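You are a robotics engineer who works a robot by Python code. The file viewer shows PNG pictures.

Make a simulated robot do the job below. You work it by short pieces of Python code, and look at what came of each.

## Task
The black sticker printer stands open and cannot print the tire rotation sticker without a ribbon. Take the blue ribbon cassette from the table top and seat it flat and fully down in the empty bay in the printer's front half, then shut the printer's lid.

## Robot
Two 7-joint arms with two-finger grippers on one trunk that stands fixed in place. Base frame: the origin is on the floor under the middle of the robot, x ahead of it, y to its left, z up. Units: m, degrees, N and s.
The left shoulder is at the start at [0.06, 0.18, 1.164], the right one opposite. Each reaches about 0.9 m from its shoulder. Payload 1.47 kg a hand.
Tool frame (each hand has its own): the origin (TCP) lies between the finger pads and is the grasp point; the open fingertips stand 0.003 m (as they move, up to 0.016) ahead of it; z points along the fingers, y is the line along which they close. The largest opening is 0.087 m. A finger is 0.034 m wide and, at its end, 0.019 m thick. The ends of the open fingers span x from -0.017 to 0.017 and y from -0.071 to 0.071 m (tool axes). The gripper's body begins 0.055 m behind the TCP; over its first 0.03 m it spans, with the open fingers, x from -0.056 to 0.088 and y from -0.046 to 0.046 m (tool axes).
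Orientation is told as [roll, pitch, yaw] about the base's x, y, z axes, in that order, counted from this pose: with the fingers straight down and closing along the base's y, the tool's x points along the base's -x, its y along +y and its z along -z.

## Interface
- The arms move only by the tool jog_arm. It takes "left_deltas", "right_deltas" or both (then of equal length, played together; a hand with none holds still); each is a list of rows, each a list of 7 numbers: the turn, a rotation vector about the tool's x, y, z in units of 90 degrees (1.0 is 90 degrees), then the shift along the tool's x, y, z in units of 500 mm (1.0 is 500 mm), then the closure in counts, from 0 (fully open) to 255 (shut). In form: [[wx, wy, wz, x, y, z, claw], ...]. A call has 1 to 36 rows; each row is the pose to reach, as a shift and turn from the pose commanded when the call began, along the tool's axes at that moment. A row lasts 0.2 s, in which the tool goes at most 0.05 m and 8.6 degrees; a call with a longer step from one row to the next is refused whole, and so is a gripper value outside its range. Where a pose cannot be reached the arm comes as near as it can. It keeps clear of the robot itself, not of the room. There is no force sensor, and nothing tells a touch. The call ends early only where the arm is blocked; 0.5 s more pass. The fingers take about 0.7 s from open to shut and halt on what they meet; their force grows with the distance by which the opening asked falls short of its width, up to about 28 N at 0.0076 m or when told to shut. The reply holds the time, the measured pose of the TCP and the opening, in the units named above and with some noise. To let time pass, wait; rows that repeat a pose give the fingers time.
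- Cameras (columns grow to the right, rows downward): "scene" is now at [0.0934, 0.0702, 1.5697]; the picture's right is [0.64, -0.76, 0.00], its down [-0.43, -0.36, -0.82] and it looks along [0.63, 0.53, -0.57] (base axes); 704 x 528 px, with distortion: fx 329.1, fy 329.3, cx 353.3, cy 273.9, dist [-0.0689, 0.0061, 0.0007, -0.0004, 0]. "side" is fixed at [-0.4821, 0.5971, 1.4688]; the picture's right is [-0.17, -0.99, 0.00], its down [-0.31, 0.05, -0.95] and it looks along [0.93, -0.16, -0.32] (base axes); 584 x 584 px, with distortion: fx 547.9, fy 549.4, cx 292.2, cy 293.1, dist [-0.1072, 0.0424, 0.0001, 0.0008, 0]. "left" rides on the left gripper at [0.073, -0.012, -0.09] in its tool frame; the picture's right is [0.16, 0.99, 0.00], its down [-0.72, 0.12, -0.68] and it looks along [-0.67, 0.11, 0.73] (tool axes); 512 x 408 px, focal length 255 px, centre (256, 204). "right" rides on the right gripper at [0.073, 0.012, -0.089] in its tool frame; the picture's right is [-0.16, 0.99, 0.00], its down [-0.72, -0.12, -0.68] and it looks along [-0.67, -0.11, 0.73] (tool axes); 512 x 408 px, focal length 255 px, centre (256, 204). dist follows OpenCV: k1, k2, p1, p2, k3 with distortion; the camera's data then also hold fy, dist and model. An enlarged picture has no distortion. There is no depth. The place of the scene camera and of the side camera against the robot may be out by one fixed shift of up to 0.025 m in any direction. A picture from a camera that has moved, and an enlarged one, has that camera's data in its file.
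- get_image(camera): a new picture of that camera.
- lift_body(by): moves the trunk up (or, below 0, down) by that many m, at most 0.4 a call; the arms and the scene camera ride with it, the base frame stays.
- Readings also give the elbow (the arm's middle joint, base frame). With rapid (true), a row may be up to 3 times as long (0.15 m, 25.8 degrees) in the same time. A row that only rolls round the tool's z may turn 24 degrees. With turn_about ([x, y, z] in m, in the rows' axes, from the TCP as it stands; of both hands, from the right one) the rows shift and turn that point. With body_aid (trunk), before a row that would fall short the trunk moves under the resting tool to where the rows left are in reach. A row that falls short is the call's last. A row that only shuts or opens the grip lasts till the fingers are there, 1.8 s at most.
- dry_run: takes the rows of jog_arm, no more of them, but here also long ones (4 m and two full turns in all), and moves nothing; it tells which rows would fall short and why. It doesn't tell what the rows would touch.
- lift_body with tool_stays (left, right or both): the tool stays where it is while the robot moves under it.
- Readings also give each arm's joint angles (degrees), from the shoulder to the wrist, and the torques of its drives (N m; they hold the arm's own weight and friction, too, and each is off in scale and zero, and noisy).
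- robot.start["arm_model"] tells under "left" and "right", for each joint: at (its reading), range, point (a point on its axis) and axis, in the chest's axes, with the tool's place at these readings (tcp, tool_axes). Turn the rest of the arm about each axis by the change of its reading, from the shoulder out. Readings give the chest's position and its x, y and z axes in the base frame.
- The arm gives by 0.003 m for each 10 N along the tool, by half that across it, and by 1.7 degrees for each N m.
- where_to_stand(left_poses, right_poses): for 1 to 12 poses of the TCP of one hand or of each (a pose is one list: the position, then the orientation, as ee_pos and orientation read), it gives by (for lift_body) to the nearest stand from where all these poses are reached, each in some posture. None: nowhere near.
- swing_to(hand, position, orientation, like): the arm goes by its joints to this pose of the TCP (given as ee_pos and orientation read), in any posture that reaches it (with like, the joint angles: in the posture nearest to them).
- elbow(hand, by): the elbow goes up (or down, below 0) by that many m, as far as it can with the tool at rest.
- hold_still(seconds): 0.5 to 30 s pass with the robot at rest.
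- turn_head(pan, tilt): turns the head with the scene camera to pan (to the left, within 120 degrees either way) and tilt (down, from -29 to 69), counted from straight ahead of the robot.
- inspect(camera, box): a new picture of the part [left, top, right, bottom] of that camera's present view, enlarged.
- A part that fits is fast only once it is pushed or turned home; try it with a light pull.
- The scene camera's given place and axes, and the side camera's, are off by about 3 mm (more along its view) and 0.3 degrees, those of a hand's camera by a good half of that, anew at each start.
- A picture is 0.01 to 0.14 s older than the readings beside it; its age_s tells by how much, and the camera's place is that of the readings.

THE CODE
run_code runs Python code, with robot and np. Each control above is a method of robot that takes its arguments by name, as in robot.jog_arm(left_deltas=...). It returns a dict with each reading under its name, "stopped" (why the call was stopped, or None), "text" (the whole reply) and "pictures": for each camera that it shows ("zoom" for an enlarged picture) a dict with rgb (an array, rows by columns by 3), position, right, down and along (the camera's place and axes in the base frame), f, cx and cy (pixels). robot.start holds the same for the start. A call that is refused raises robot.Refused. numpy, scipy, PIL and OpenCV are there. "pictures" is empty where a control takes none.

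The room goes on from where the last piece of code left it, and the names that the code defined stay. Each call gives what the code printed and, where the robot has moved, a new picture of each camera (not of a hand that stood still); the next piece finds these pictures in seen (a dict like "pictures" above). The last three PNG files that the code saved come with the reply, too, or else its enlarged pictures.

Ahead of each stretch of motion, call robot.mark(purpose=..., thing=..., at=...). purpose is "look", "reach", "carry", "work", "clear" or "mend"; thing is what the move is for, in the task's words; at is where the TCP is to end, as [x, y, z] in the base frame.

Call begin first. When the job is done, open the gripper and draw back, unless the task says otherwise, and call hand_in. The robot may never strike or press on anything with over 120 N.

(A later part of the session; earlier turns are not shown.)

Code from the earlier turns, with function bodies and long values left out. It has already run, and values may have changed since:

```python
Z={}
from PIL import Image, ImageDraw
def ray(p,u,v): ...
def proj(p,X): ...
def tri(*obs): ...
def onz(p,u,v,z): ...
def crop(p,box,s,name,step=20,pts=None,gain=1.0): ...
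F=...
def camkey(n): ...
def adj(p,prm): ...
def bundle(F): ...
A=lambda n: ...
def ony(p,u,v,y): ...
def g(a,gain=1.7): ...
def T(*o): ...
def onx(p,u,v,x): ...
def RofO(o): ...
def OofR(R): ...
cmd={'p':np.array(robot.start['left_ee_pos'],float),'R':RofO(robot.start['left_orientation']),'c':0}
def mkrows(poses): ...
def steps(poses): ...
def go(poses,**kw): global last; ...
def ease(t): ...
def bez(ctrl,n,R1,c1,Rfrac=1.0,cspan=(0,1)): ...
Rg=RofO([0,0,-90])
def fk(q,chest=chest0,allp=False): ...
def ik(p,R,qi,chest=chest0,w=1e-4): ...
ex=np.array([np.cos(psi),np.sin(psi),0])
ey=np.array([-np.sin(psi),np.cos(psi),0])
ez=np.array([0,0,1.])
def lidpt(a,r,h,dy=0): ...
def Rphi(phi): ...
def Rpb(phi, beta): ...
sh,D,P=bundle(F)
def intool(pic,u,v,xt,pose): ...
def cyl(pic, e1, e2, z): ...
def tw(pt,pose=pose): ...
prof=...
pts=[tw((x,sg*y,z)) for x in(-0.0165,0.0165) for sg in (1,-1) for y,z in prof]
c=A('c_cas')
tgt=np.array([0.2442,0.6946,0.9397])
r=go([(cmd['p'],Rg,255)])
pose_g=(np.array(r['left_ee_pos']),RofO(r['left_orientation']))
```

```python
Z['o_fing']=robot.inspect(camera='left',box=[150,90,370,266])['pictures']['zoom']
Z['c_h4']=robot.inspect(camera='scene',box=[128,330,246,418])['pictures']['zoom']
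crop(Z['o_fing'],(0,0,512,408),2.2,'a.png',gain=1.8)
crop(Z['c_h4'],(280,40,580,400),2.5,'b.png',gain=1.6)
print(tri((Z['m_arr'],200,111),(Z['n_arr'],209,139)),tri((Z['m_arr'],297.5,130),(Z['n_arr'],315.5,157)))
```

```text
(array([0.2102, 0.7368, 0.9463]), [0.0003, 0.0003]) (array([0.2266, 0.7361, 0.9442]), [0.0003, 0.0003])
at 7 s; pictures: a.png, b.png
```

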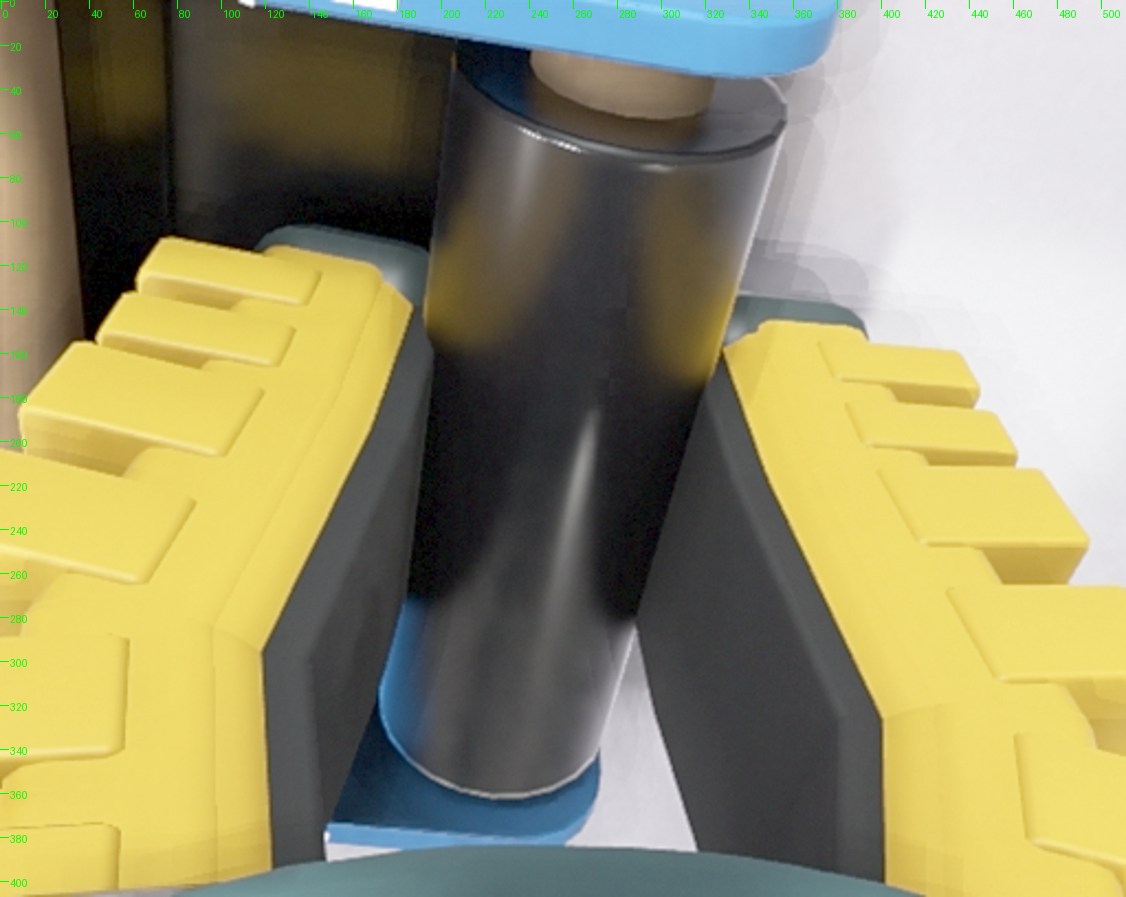

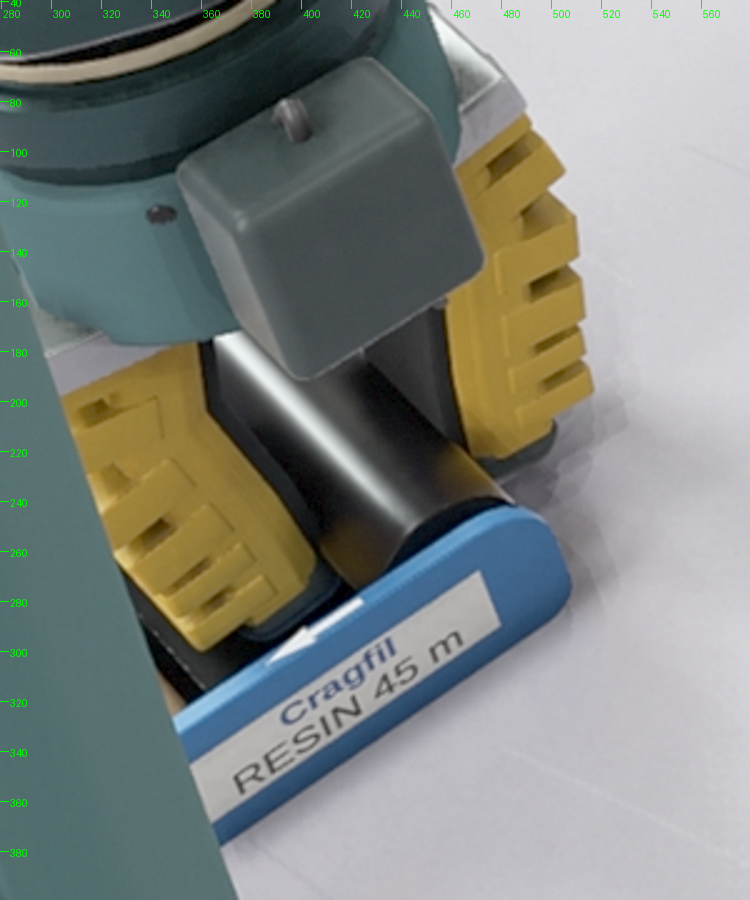

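```python
robot.mark(purpose='carry',thing='blue ribbon cassette',at=[0.356,0.461,1.008])
r=go(bez([[0.2442,0.6946,0.98],[0.252,0.68,1.01]],6,Rg,255))
pose_p=(np.array(r['left_ee_pos']),RofO(r['left_orientation']))
Z['p_arr']=robot.inspect(camera='left',box=[60,10,320,218])['pictures']['zoom']
Z['s_h5']=robot.inspect(camera='side',box=[105,380,215,490])['pictures']['zoom']
Z['c_h5']=robot.inspect(camera='scene',box=[128,315,246,403])['pictures']['zoom']
crop(Z['p_arr'],(0,40,512,260),2.2,'a.png',gain=1.2)
Image.fromarray(np.hstack([Z['s_h5']['rgb'][:525],Z['c_h5']['rgb'][:525]])).save('c.png')
```

```text
stopped None | t 9.1 pos [0.2512, 0.6781, 1.0094] ori [0.0, -0.1, -90.1] w 0.0125 
 q [65.4, 23.0, -2.5, 93.0, -9.0, 45.9, -152.3] tau [-1.57, -20.22, 0.28, -7.22, -0.08, -0.12, -0.08] elbow [0.1291, 0.4394, 1.4093] chest [0.0308, -0.0, 1.1644]
at 9 s; pictures: scene, left, side, a.png, c.png
```

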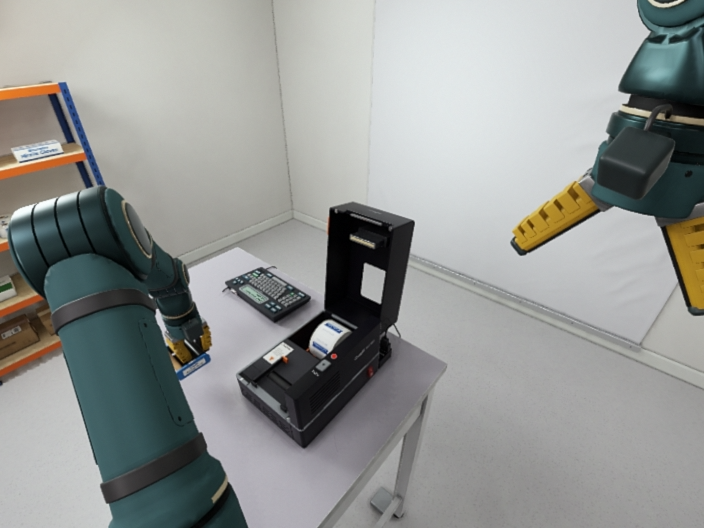

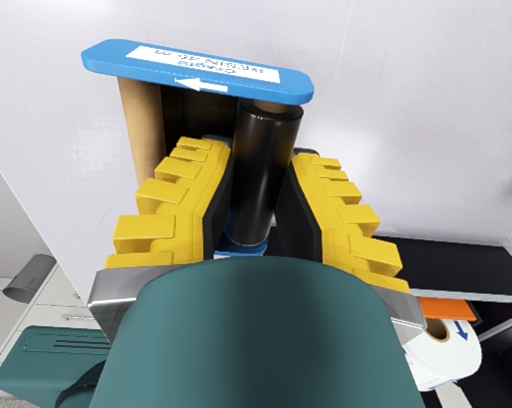

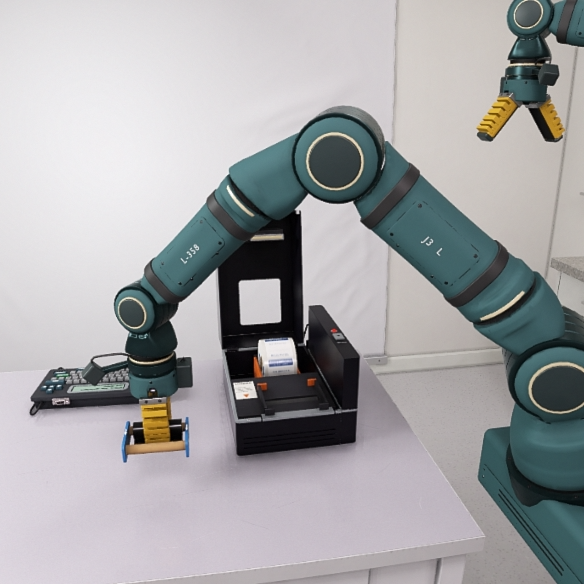

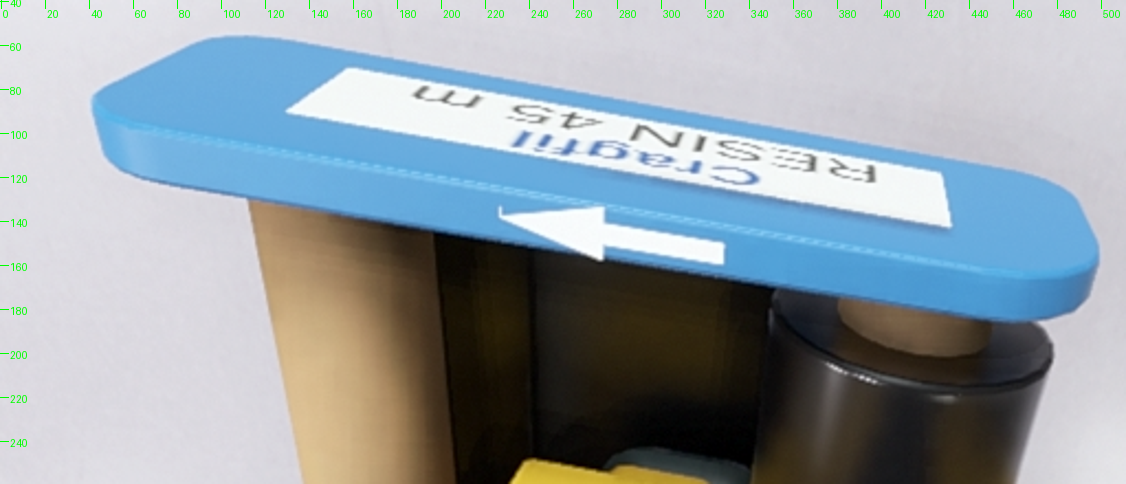

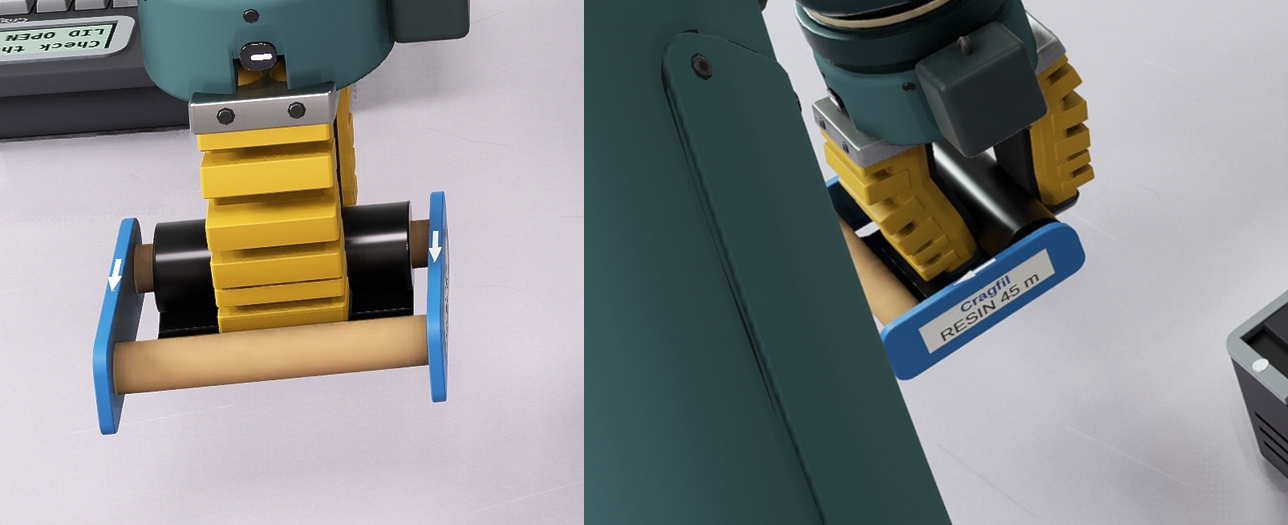

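```python
a0=(onz(Z['n_arr'],209,139,0.9486)+onz(Z['n_arr'],315.5,157,0.9486))/2
a1=(onz(Z['o_arr'],225,139,0.9486)+onz(Z['o_arr'],329,155,0.9486))/2
print(a0,a1)
cc=np.array([0.2189,0.6934,0.9205])+(a1-a0)   # bottom centre of the cassette at grasp
off=pose_g[1].T@(cc-pose_g[0]); print('cassette bottom centre in tool',off)
bay=np.mean([P[k] for k in('oLi','oLo','oRi','oRo','fLi','fLo','fRi','fRo')],axis=0); bay[2]=P['tri'][2]
print('bay',bay,'rails',np.mean([P[k] for k in('railLf','railLb','railRf','railRb')],axis=0))
Rb=RofO([0,0,-88.4])
seat=bay-Rb@off; print('seat',seat)
hover=seat+[0.0005,0.001,0.026]
path=bez([[0.275,0.63,1.085],[0.35,0.48,1.10],hover],13,Rb,255)
print(steps(path)); print(np.array([p for p,_,_ in path]))
```

```text
[0.2186 0.7378 0.9486] [0.2205 0.7372 0.9486]
cassette bottom centre in tool [-0.0005 -0.0231  0.0201]
bay [0.3327 0.4607 0.989 ] rails [0.3334 0.4606 1.0006]
seat [0.3558 0.4618 1.0091]
(np.float64(0.03174313147669879), np.float64(0.184251251706875))
[[0.2532 0.6774 1.0137]
 [0.2569 0.6696 1.0233]
 [0.2633 0.6561 1.0361]
 [0.2724 0.637  1.0494]
 [0.2839 0.6134 1.0611]
 [0.2969 0.5867 1.07  ]
 [0.3107 0.5586 1.0751]
 [0.3242 0.5307 1.0758]
 [0.3366 0.5052 1.0718]
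 [0.3467 0.4842 1.0628]
 [0.3531 0.4704 1.0505]
 [0.3558 0.4642 1.0395]
 [0.3563 0.4628 1.0351]]
at 9 s; pictures: none, as the robot has not moved
```

```python
r=go(path)
pose_h=(np.array(r['left_ee_pos']),RofO(r['left_orientation']))
Z['q_bay']=robot.inspect(camera='left',box=[50,0,370,256])['pictures']['zoom']
Z['s_h6']=robot.inspect(camera='side',box=[236,330,346,440])['pictures']['zoom']
Z['c_h6']=robot.inspect(camera='scene',box=[228,325,346,413])['pictures']['zoom']
crop(Z['q_bay'],(0,0,512,408),2.2,'a.png',gain=1.5)
crop(Z['s_h6'],(40,130,560,500),2.2,'b.png',gain=1.5)
crop(Z['c_h6'],(80,120,500,525),2.2,'c.png',gain=1.5)
```

```text
stopped None | t 12.0 pos [0.3564, 0.4614, 1.0346] ori [0.1, -0.6, -88.5] w 0.0125 
 q [41.5, 11.2, 2.2, 120.2, -25.1, 38.8, -109.6] tau [-1.97, -15.14, 1.85, -5.92, 0.12, -0.22, -0.15] elbow [0.1397, 0.3672, 1.4673] chest [0.0309, 0.0001, 1.1644]
at 12 s; pictures: scene, left, side, a.png, b.png, c.png
```

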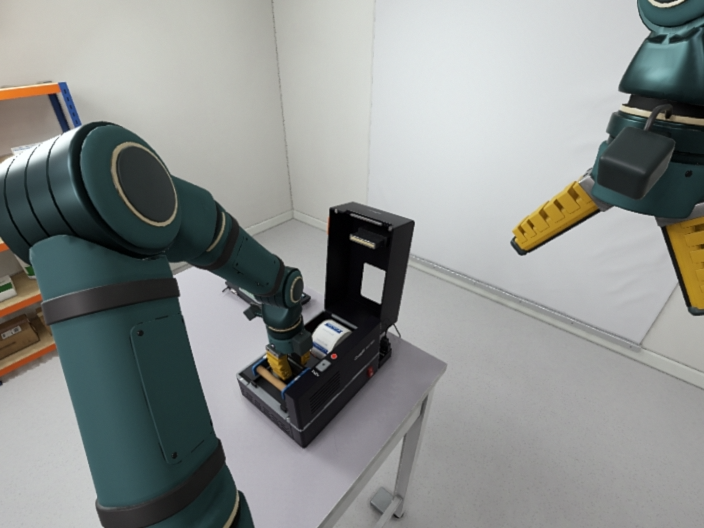

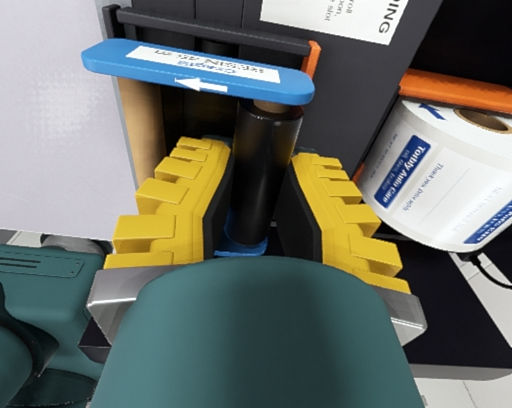

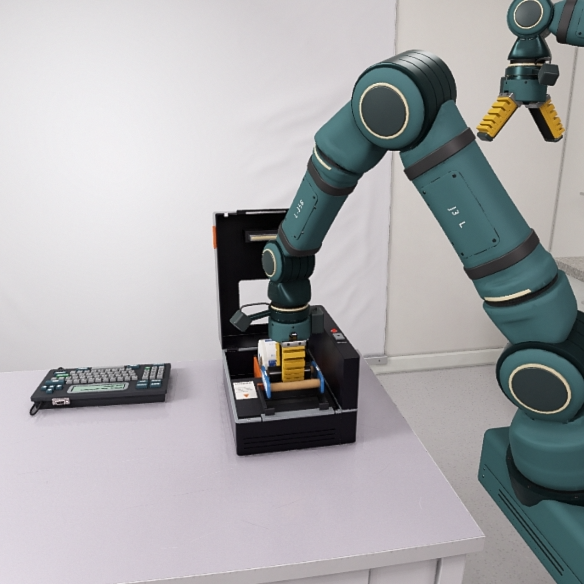

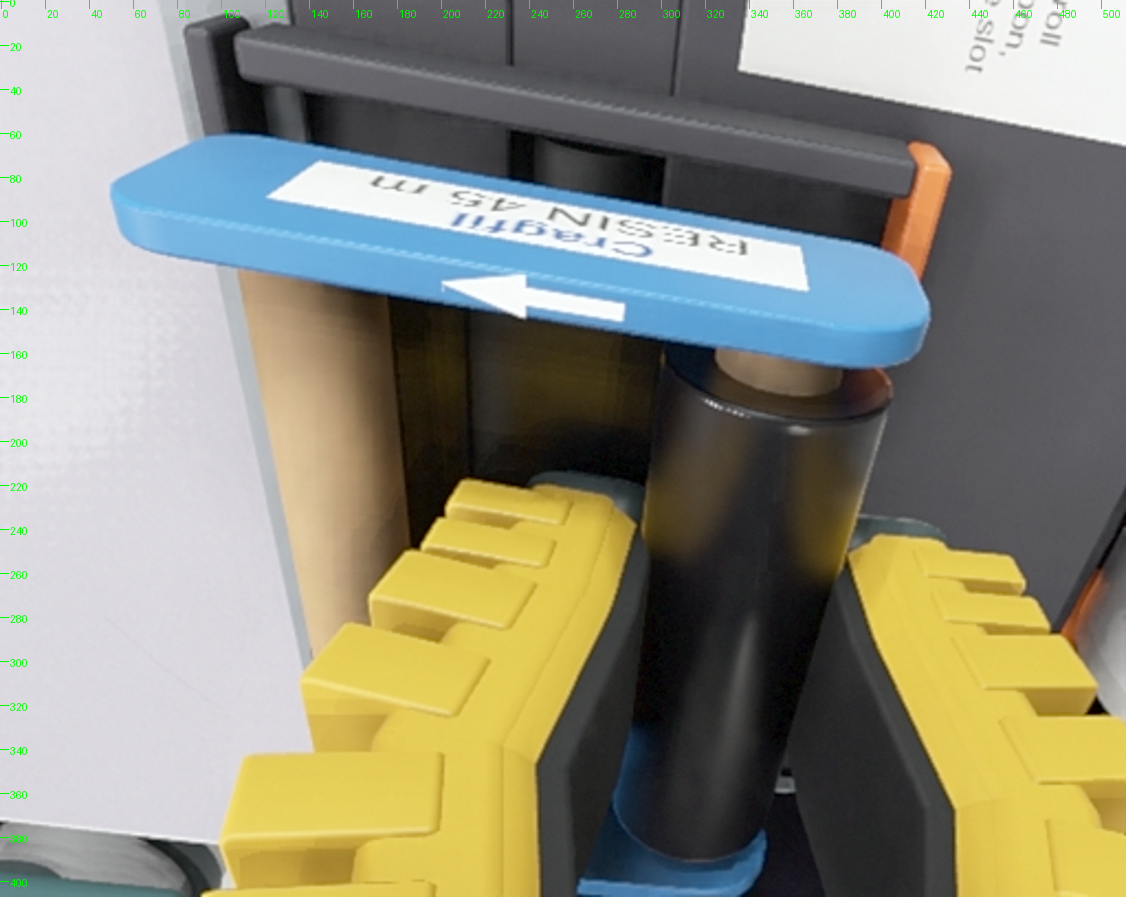

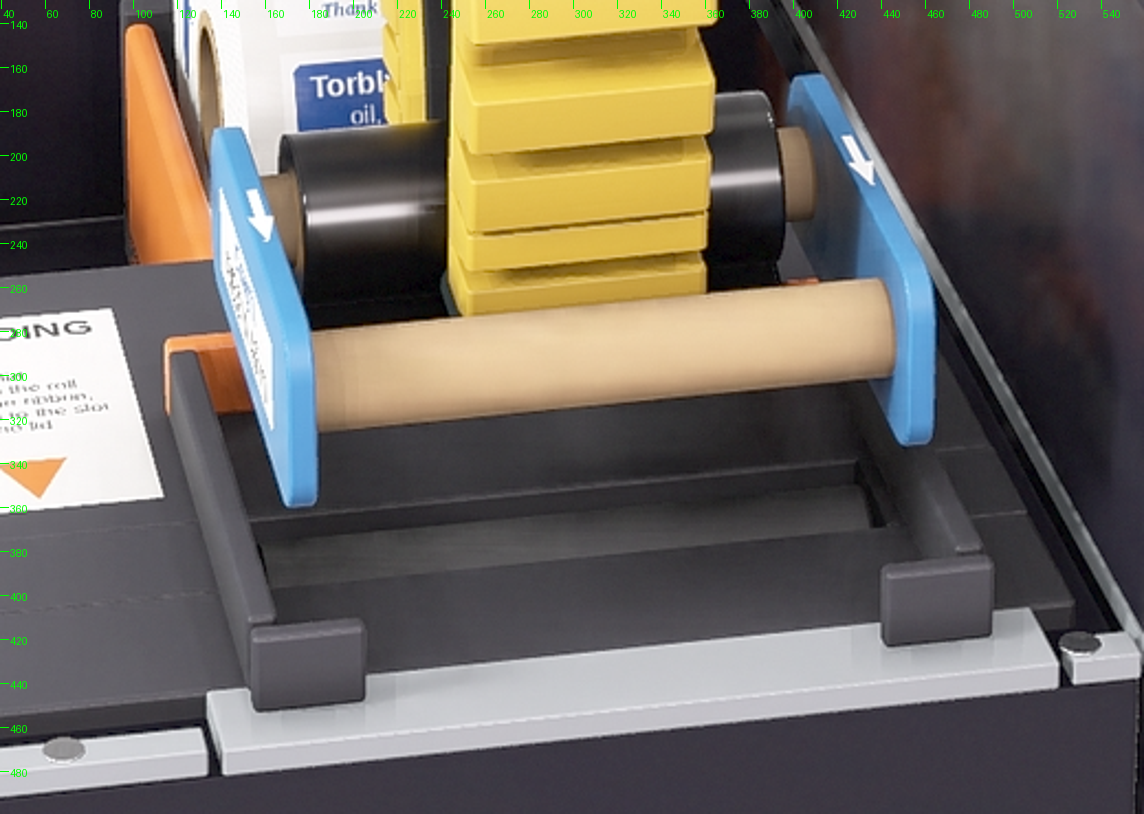

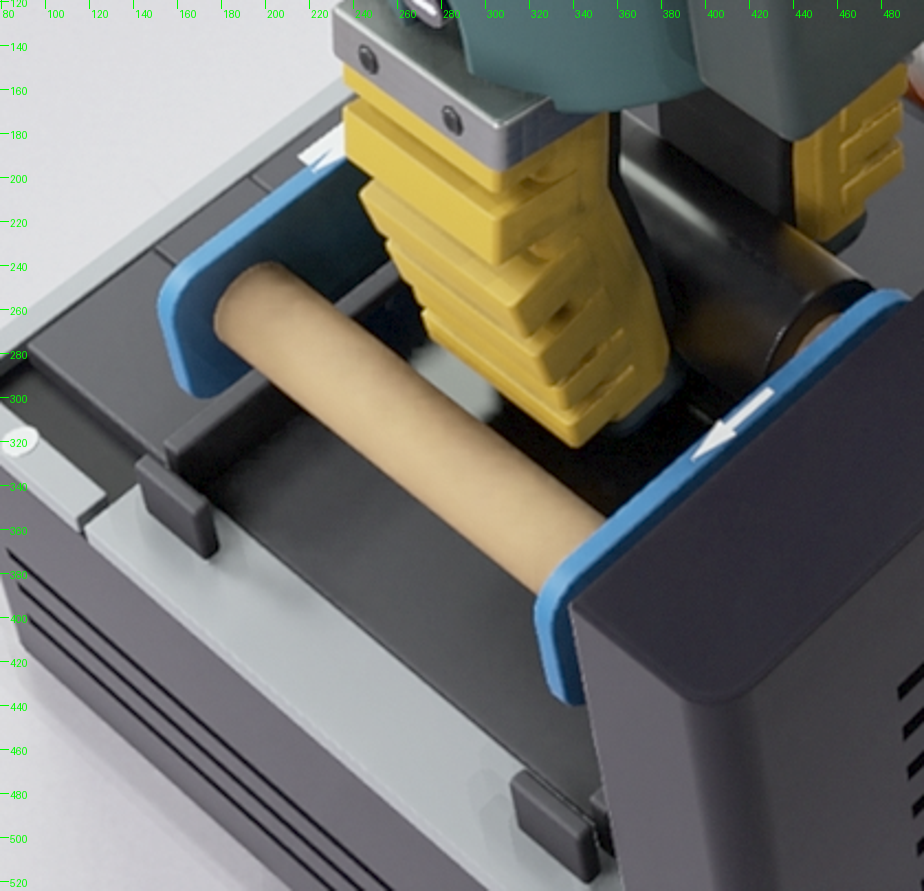

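```python
Z['c2_h6']=Z['c_h6']
F['railLf']+=[('q_bay',109,25),('c2_h6',159,321)]
F['railLb']+=[('q_bay',413,77)]
F['labFR']+=[('q_bay',335,31),('s_h6',113,355)]
F['fLo']+=[('c2_h6',145,328)]; F['fLi']+=[('c2_h6',171,348)]; F['fRi']+=[('c2_h6',317,470)]; F['fRo']+=[('c2_h6',349,495)]
F['magL']+=[('c2_h6',88,319),('s_h6',68,470)]
F['hLtip']=[('q_bay',200,128),('s_h6',162,239),('c2_h6',221,197)]
F['hLtail']=[('q_bay',283,141),('s_h6',155,215)]
F['hRtip']=[('s_h6',437,213),('c2_h6',393,329)]
F['hRtail']=[('s_h6',425,191),('c2_h6',429,298)]
sh,D,P=bundle(F)
print(sh,D)
for k in ['hLtip','hLtail','hRtip','hRtail','railLf','railLb','railRf','railRb','labFR','tri','oLi','oRi','fLi','fRi','arrLtip']: print(k,P[k],[np.round(proj(A(n),P[k])-[u,v],1).tolist() for n,u,v in F[k]])
hc=np.mean([P[k] for k in('hLtip','hLtail','hRtip','hRtail')],axis=0)
bay=np.mean([P[k] for k in('oLi','oLo','oRi','oRo','fLi','fLo','fRi','fRo')],axis=0)
print('cassette top centre',hc,'bay',bay,'diff',bay-hc)
def yaw(a,b): d=P[a]-P[b]; return np.degrees(np.arctan2(-d[0],d[1]))
print('yaw cas',yaw('hLtip','hRtip'),yaw('hLtail','hRtail'),'bay',yaw('fLo','fRo'),yaw('oLo','oRo'),yaw('magL','magR'))
```

```text
[ 0.0031  0.0054 -0.0137] {'c': array([ 0.0034,  0.0063, -0.0142,  0.0007, -0.0007,  0.0005]), 'c2': array([ 0.0031,  0.0067, -0.0132, -0.0006,  0.0006, -0.0008]), 'l': array([-0.0004, -0.0004,  0.0002,  0.0007,  0.0028,  0.0008]), 'm': array([-0.0005,  0.0004, -0.0006,  0.0002,  0.0002,  0.0002]), 'q': array([ 0.001 ,  0.0002,  0.0008,  0.0002, -0.0015, -0.0009]), 'r': array([-0.    , -0.0003, -0.0002, -0.0007,  0.0002, -0.0001]), 's': array([ 0.0031,  0.0031, -0.0144, -0.0023,  0.    , -0.0023])}
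hLtip [0.3234 0.5043 1.0412] [[-0.4, -0.4], [0.1, -0.1], [1.5, -0.2]]
hLtail [0.3396 0.5048 1.0414] [[-0.0, 0.4], [-0.7, 0.3]]
hRtip [0.3245 0.4166 1.0422] [[0.3, 0.3], [-0.1, -0.5]]
hRtail [0.3404 0.417  1.0422] [[0.5, 0.6], [-0.1, -0.8]]
railLf [0.2921 0.5099 0.9998] [[0.7, -1.3], [0.4, 1.4], [2.5, 0.6], [0.5, -0.2], [-0.7, 0.8]]
railLb [0.3707 0.5123 0.9989] [[-0.1, 1.2], [-0.5, -0.2], [0.8, 0.4], [0.2, 1.6]]
railRf [0.295  0.4087 0.9992] [[0.5, 0.1], [0.5, 0.2]]
railRb [0.3733 0.4111 0.9993] [[-0.1, -0.0], [-0.1, -0.0]]
labFR [0.3482 0.5176 0.9879] [[0.3, -0.8], [-0.1, 0.1], [0.1, -1.0], [0.9, 0.5]]
tri [0.3507 0.5356 0.9877] [[-0.0, 0.3], [-0.6, -0.7], [-0.8, -0.0]]
oLi [0.3741 0.4989 0.9994] [[-0.8, -0.7], [-0.7, 1.3], [-0.8, 0.4]]
oRi [0.3755 0.4248 1.0001] [[0.4, 0.1], [0.4, 0.2]]
fLi [0.2882 0.4969 0.9999] [[-0.8, -0.8], [1.4, 0.2], [0.9, -0.6], [0.4, 0.7]]
fRi [0.2903 0.4217 0.9997] [[0.4, 0.4], [-0.3, -0.7], [-0.5, 0.4], [-0.5, 0.2]]
arrLtip [0.2102 0.7373 0.9473] [[-0.7, -0.0], [-0.5, 0.6], [0.3, 0.4]]
cassette top centre [0.332  0.4607 1.0418] bay [0.3321 0.4605 0.9997] diff [ 0.0001 -0.0001 -0.0421]
yaw cas 0.7471754739938444 0.5070114744954011 bay 2.09825395305298 2.1852395733691212 1.5881500199975744
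at 12 s; pictures: none, as the robot has not moved
```

```python
q=A('q_bay')
def ang(a,b): d=b-a; return np.degrees(np.arctan2(d[1],d[0]))
print('rail',ang(onz(q,112,34,0.9995),onz(q,410,88,0.9995)),'plate',ang(onz(q,100,120,1.0415),onz(q,360,163,1.0415)), 'label',ang(onz(q,335,31,0.9877),onz(q,510,66,0.9877)))
Rb2=RofO([0,0.4,-87.9])
tgt=cmd['p']+[0.0,0.0,-0.028]
tgt[1]+=0.0005
r=go(bez([tgt],6,Rb2,255))
Z['t_bay']=robot.inspect(camera='left',box=[50,0,370,256])['pictures']['zoom']
Z['s_h7']=robot.inspect(camera='side',box=[236,330,346,440])['pictures']['zoom']
Z['c_h7']=robot.inspect(camera='scene',box=[228,325,346,413])['pictures']['zoom']
crop(Z['t_bay'],(0,0,512,408),2.2,'a.png',gain=1.5)
crop(Z['s_h7'],(40,130,560,500),2.2,'b.png',gain=1.5)
crop(Z['c_h7'],(80,120,500,525),2.2,'c.png',gain=1.5)
```

```text
rail 1.5665191732381543 plate 1.2139541442141717 label 1.23067557037256
stopped None | t 13.5 pos [0.3561, 0.4618, 1.009] ori [0.2, 0.2, -88.1] w 0.0138 
 q [41.3, 14.2, 0.9, 121.1, -27.9, 34.3, -106.8] tau [-1.44, -12.55, 1.56, -3.96, 0.12, -0.11, -0.14] elbow [0.1551, 0.3754, 1.4579] chest [0.0305, -0.0003, 1.1645]
at 14 s; pictures: scene, left, side, a.png, b.png, c.png
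```

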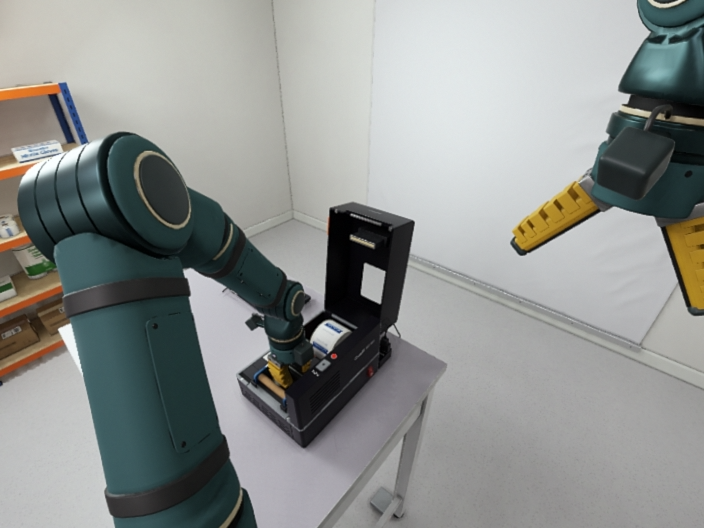

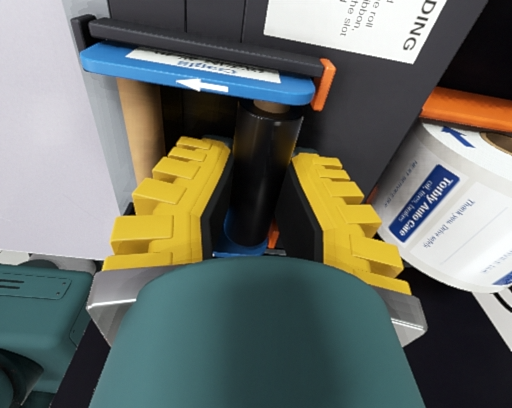

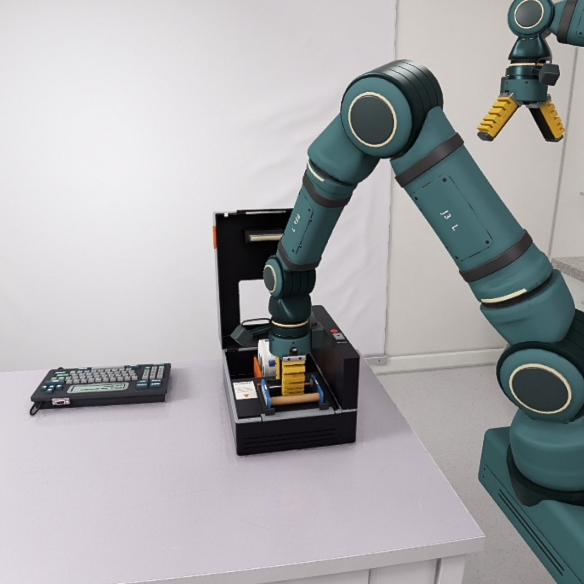

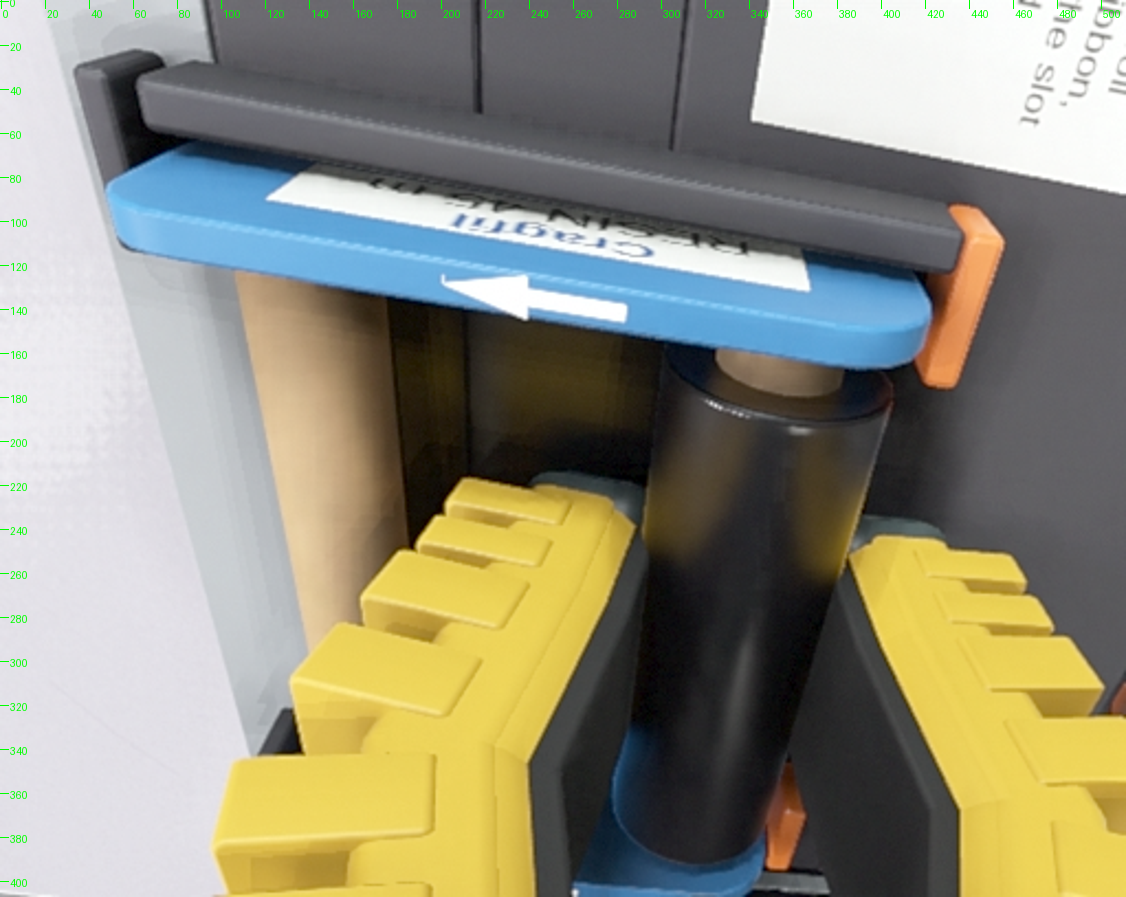

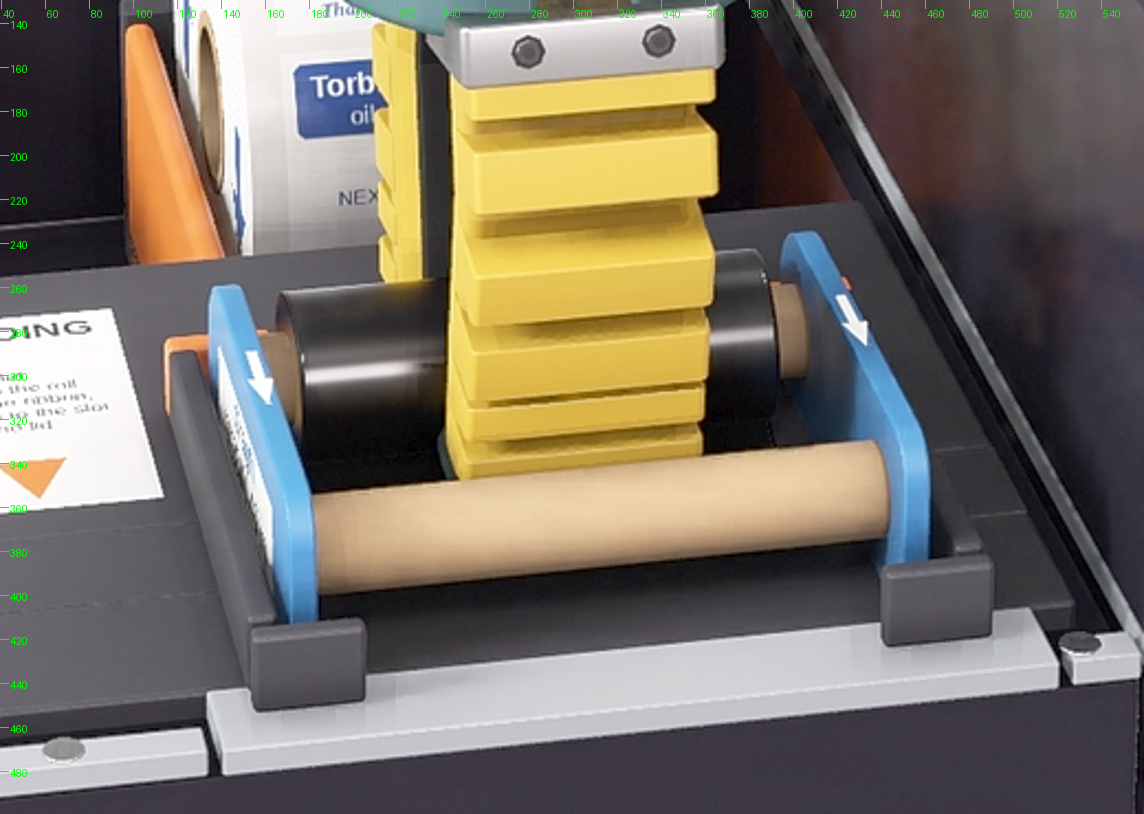

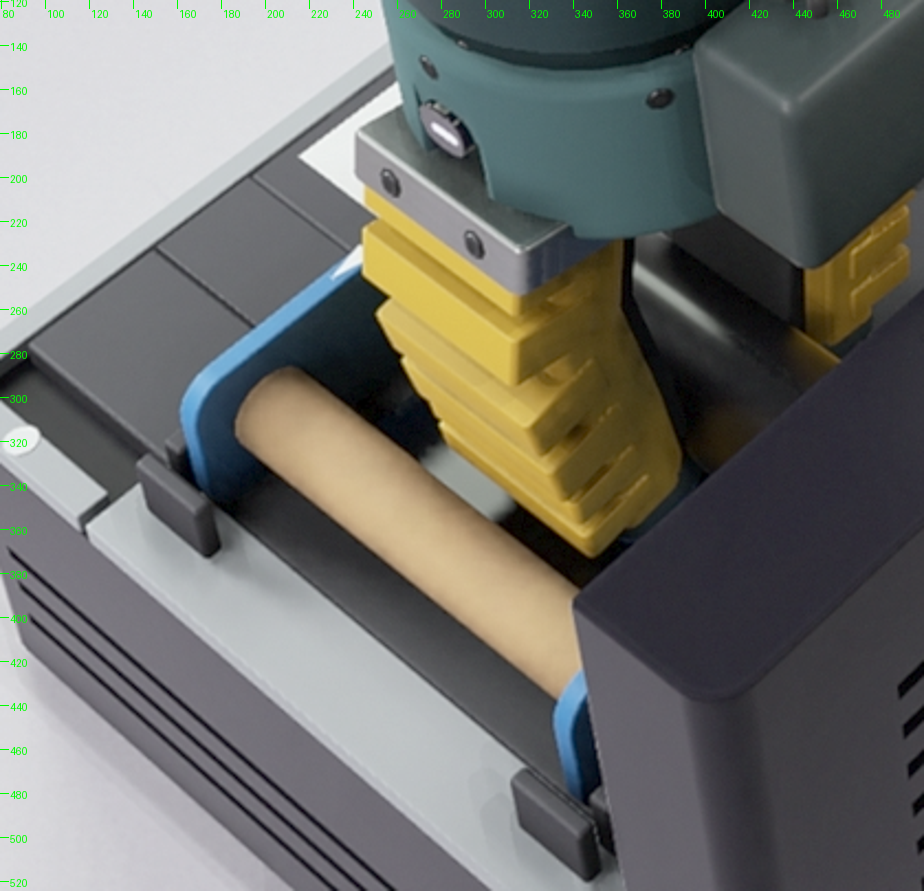

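```python
p0=cmd['p'].copy()
robot.mark(purpose='clear',thing='blue ribbon cassette',at=list(map(float,p0+[0.0015,0,0.08])))
r=go([(p0,Rb2,166)])
path=[(p0+[0.0014,0,dz],Rb2,166) for dz in (0.002,0.008,0.02,0.04,0.062,0.08)]
r=go(path)
Z['u_bay']=robot.inspect(camera='left',box=[110,0,350,192])['pictures']['zoom']
Z['s_h8']=robot.inspect(camera='side',box=[236,330,346,440])['pictures']['zoom']
Z['c_h8']=robot.inspect(camera='scene',box=[228,325,346,413])['pictures']['zoom']
crop(Z['u_bay'],(0,0,512,408),2.2,'a.png',gain=1.5)
crop(Z['s_h8'],(40,130,560,500),2.2,'b.png',gain=1.5)
crop(Z['c_h8'],(80,120,500,525),2.2,'c.png',gain=1.5)
```

```text
stopped None | t 14.4 pos [0.356, 0.4624, 1.0069] ori [-0.1, 0.5, -88.1] w 0.0319 
 q [40.8, 14.5, 0.5, 121.2, -28.9, 34.1, -105.7] tau [-2.72, -15.56, 1.83, -5.08, -0.04, -0.09, -0.08] elbow [0.1591, 0.3747, 1.4584] chest [0.0306, -0.0001, 1.1643]
stopped None | t 16.1 pos [0.3564, 0.4629, 1.0873] ori [-0.1, 0.5, -88.1] w 0.0319 
 q [39.8, 5.4, 2.8, 118.1, -23.4, 46.2, -110.3] tau [-2.39, -13.76, 2.1, -6.47, 0.08, -0.06, -0.08] elbow [0.1135, 0.343, 1.4857] chest [0.0308, 0.0001, 1.1644]
at 16 s; pictures: scene, left, side, a.png, b.png, c.png
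```

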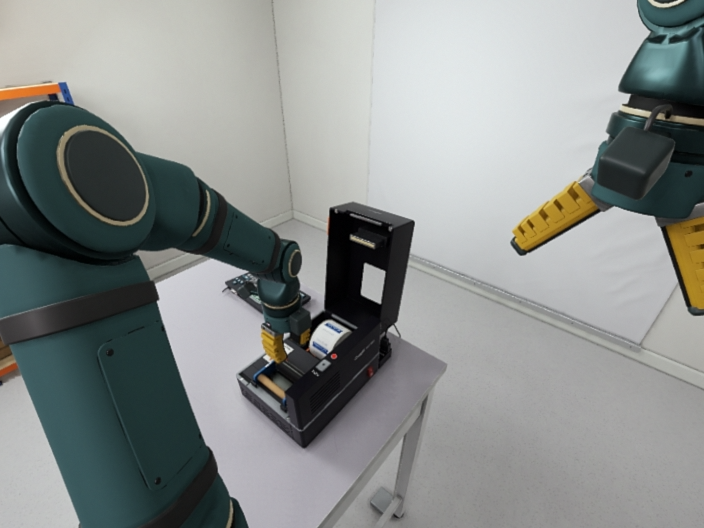

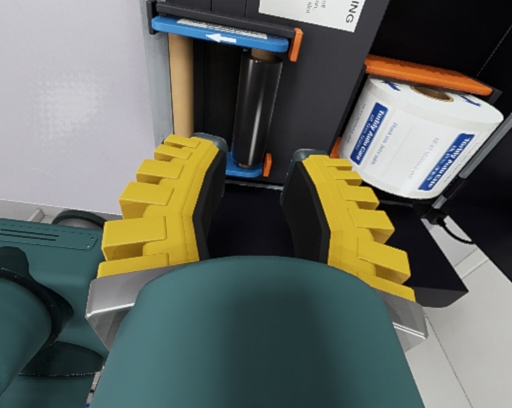

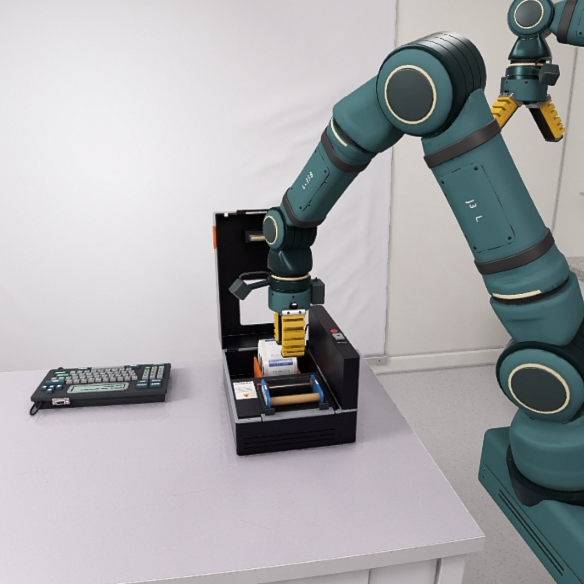

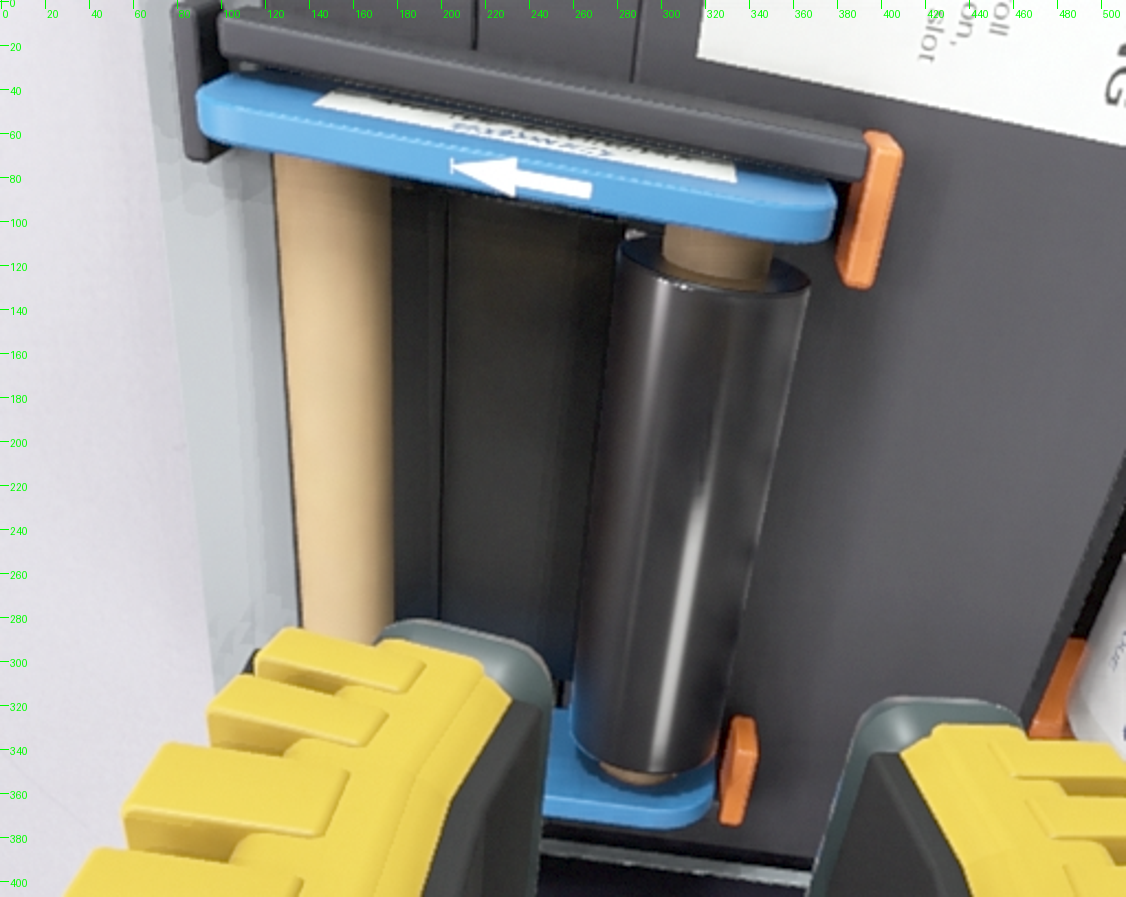

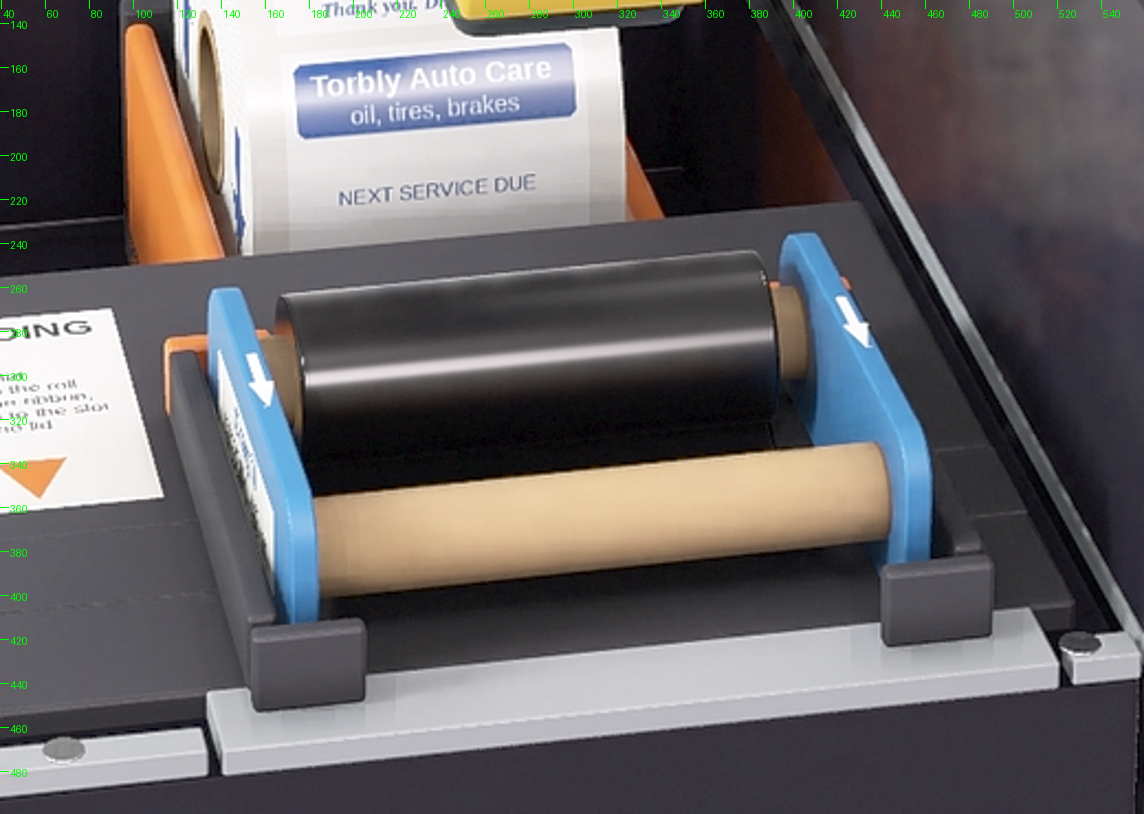

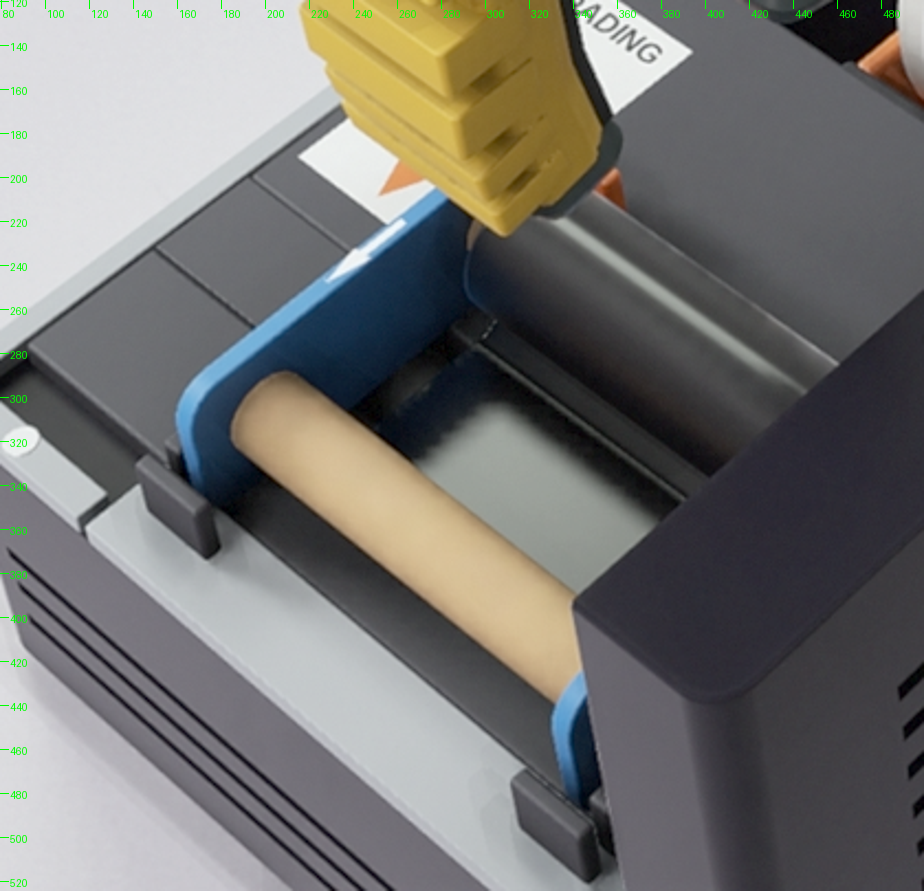

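```python
Z['c2_h8']=Z['c_h8']
print('seated arrow',T(('s_h8',162,314),('c2_h8',229,248)),T(('s_h8',155,290),('c2_h8',263,221)),'deck+H',P['tri'][2]+0.0283)
print('right arrow on y',ony(A('s_h8'),435,288,0.4168))
L={}
for k,o in {
'rimFL':[('s_tab',92,111),('c_tab',116,110),('l_tab',330,265)],
'rimFR':[('s_lid',422,59),('c_tab',497,229),('l_lid',98,308)],
'topFL':[('s_tab',78,101),('c_tab',252,71),('l_tab',242,385)],
'topFR':[('c_tab',622,183),('l_lid',79,380)],
'hingeLo':[('s_hin',654-584,346),('c_hin',827-704,211),('l_lid',295,46)],
'hingeLi':[('s_hin',721-584,343),('c_hin',864-704,231),('l_lid',267,43)],
'barL':[('s_tab',270,106),('c_tab',243,148),('l_tab',154,255)],
'barR':[('s_tab',499,99),('c_tab',423,206),('l_lid',148,317)],
'notchL':[('s_tab',216,90),('c_tab',216,118),('l_tab',202,283)],
'notchR':[('s_tab',551,80),('c_tab',495,207),('l_lid',113,328)],
'podRearIn':[('s_pr',352,53),('c_hin',1101-704,236)],
'podFrontIn':[('s_pr',462,224),('c_bay',341,333),('l_bay2',69,37)],
}.items():
    L[k]=T(*o)[0]; print(k,*T(*o))
H=(L['hingeLo']+L['hingeLi'])/2
def tolid(X,a):
    a=np.radians(a); d=X-H
    return np.array([d@(-np.cos(a)*ex+np.sin(a)*ez),d@(np.sin(a)*ex+np.cos(a)*ez),d@ey])
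print('H',H)
for k in ['rimFL','rimFR','topFL','topFR','barL','barR','notchL','notchR']: print(k,tolid(L[k],99))
for k in ['lidL','lidR']: print(k,tolid(P[k],99))
for k in ['magL','magR','led']: print(k,tolid(P[k],0))
print('pod',tolid(L['podFrontIn'],0),tolid(L['podRearIn'],0))
# overlay of a box model on the lid
pts=[lidpt(99,rr,hh,dy) for rr in (0,0.07,0.14,0.21,0.2755) for hh in (0,0.045,0.091) for dy in (0.02,-0.152)]
crop(Z['c_lid'],(170,20,540,525),2,'a.png',pts=[proj(A('c_lid'),p) for p in pts],gain=1.6)
crop(Z['l_lid'],(50,0,400,408),2.4,'b.png',pts=[proj(A('l_lid'),p) for p in pts],gain=1.6)
```

```text
seated arrow (array([0.3216, 0.5048, 1.0159]), [0.0002, 0.0002]) (array([0.3369, 0.5051, 1.0162]), [0.0002, 0.0002]) deck+H 1.0160194967328549
right arrow on y [0.3248 0.4168 1.0157]
rimFL [0.5957 0.5676 1.2598] [0.0005, 0.0009, 0.0004]
rimFR [0.6007 0.3969 1.2607] [0.0001, 0.0009, 0.0009]
topFL [0.6785 0.57   1.2489] [0.0003, 0.0004, 0.0001]
topFR [0.69   0.3998 1.2457] [0.0004, 0.0004]
hingeLo [0.5524 0.5578 0.9886] [0.0003, 0.0013, 0.0014]
hingeLi [0.5529 0.5346 0.9886] [0.0006, 0.0009, 0.0006]
barL [0.6    0.5076 1.2596] [0.0003, 0.0005, 0.0006]
barR [0.6031 0.4282 1.2596] [0.0007, 0.0003, 0.0008]
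notchL [0.6056 0.5253 1.2646] [0.0002, 0.0005, 0.0006]
notchR [0.6144 0.4075 1.2624] [0.001, 0.0014, 0.0014]
podRearIn [0.5336 0.3923 1.0798] [0.0007, 0.0007]
podFrontIn [0.2831 0.3864 1.079 ] [0.0005, 0.0004, 0.0008]
H [0.5526 0.5462 0.9886]
rimFL [0.2747 0.0006 0.0202]
rimFR [ 0.2756  0.0008 -0.1505]
topFL [0.2769 0.0842 0.0203]
topFR [ 0.2748  0.0914 -0.1502]
barL [ 0.2749  0.0033 -0.0399]
barR [ 0.275   0.0041 -0.1193]
notchL [ 0.2808  0.0085 -0.0223]
notchR [ 0.2795  0.0143 -0.1403]
lidL [0.273  0.0004 0.    ]
lidR [ 0.2731 -0.0005 -0.1443]
magL [ 0.272  -0.0003  0.0003]
magR [ 0.272  -0.0001 -0.1438]
led [ 0.1637  0.0947 -0.1672]
pod [ 0.2738  0.0904 -0.1522] [ 0.0234  0.0912 -0.1533]
at 16 s; pictures: a.png, b.png
```

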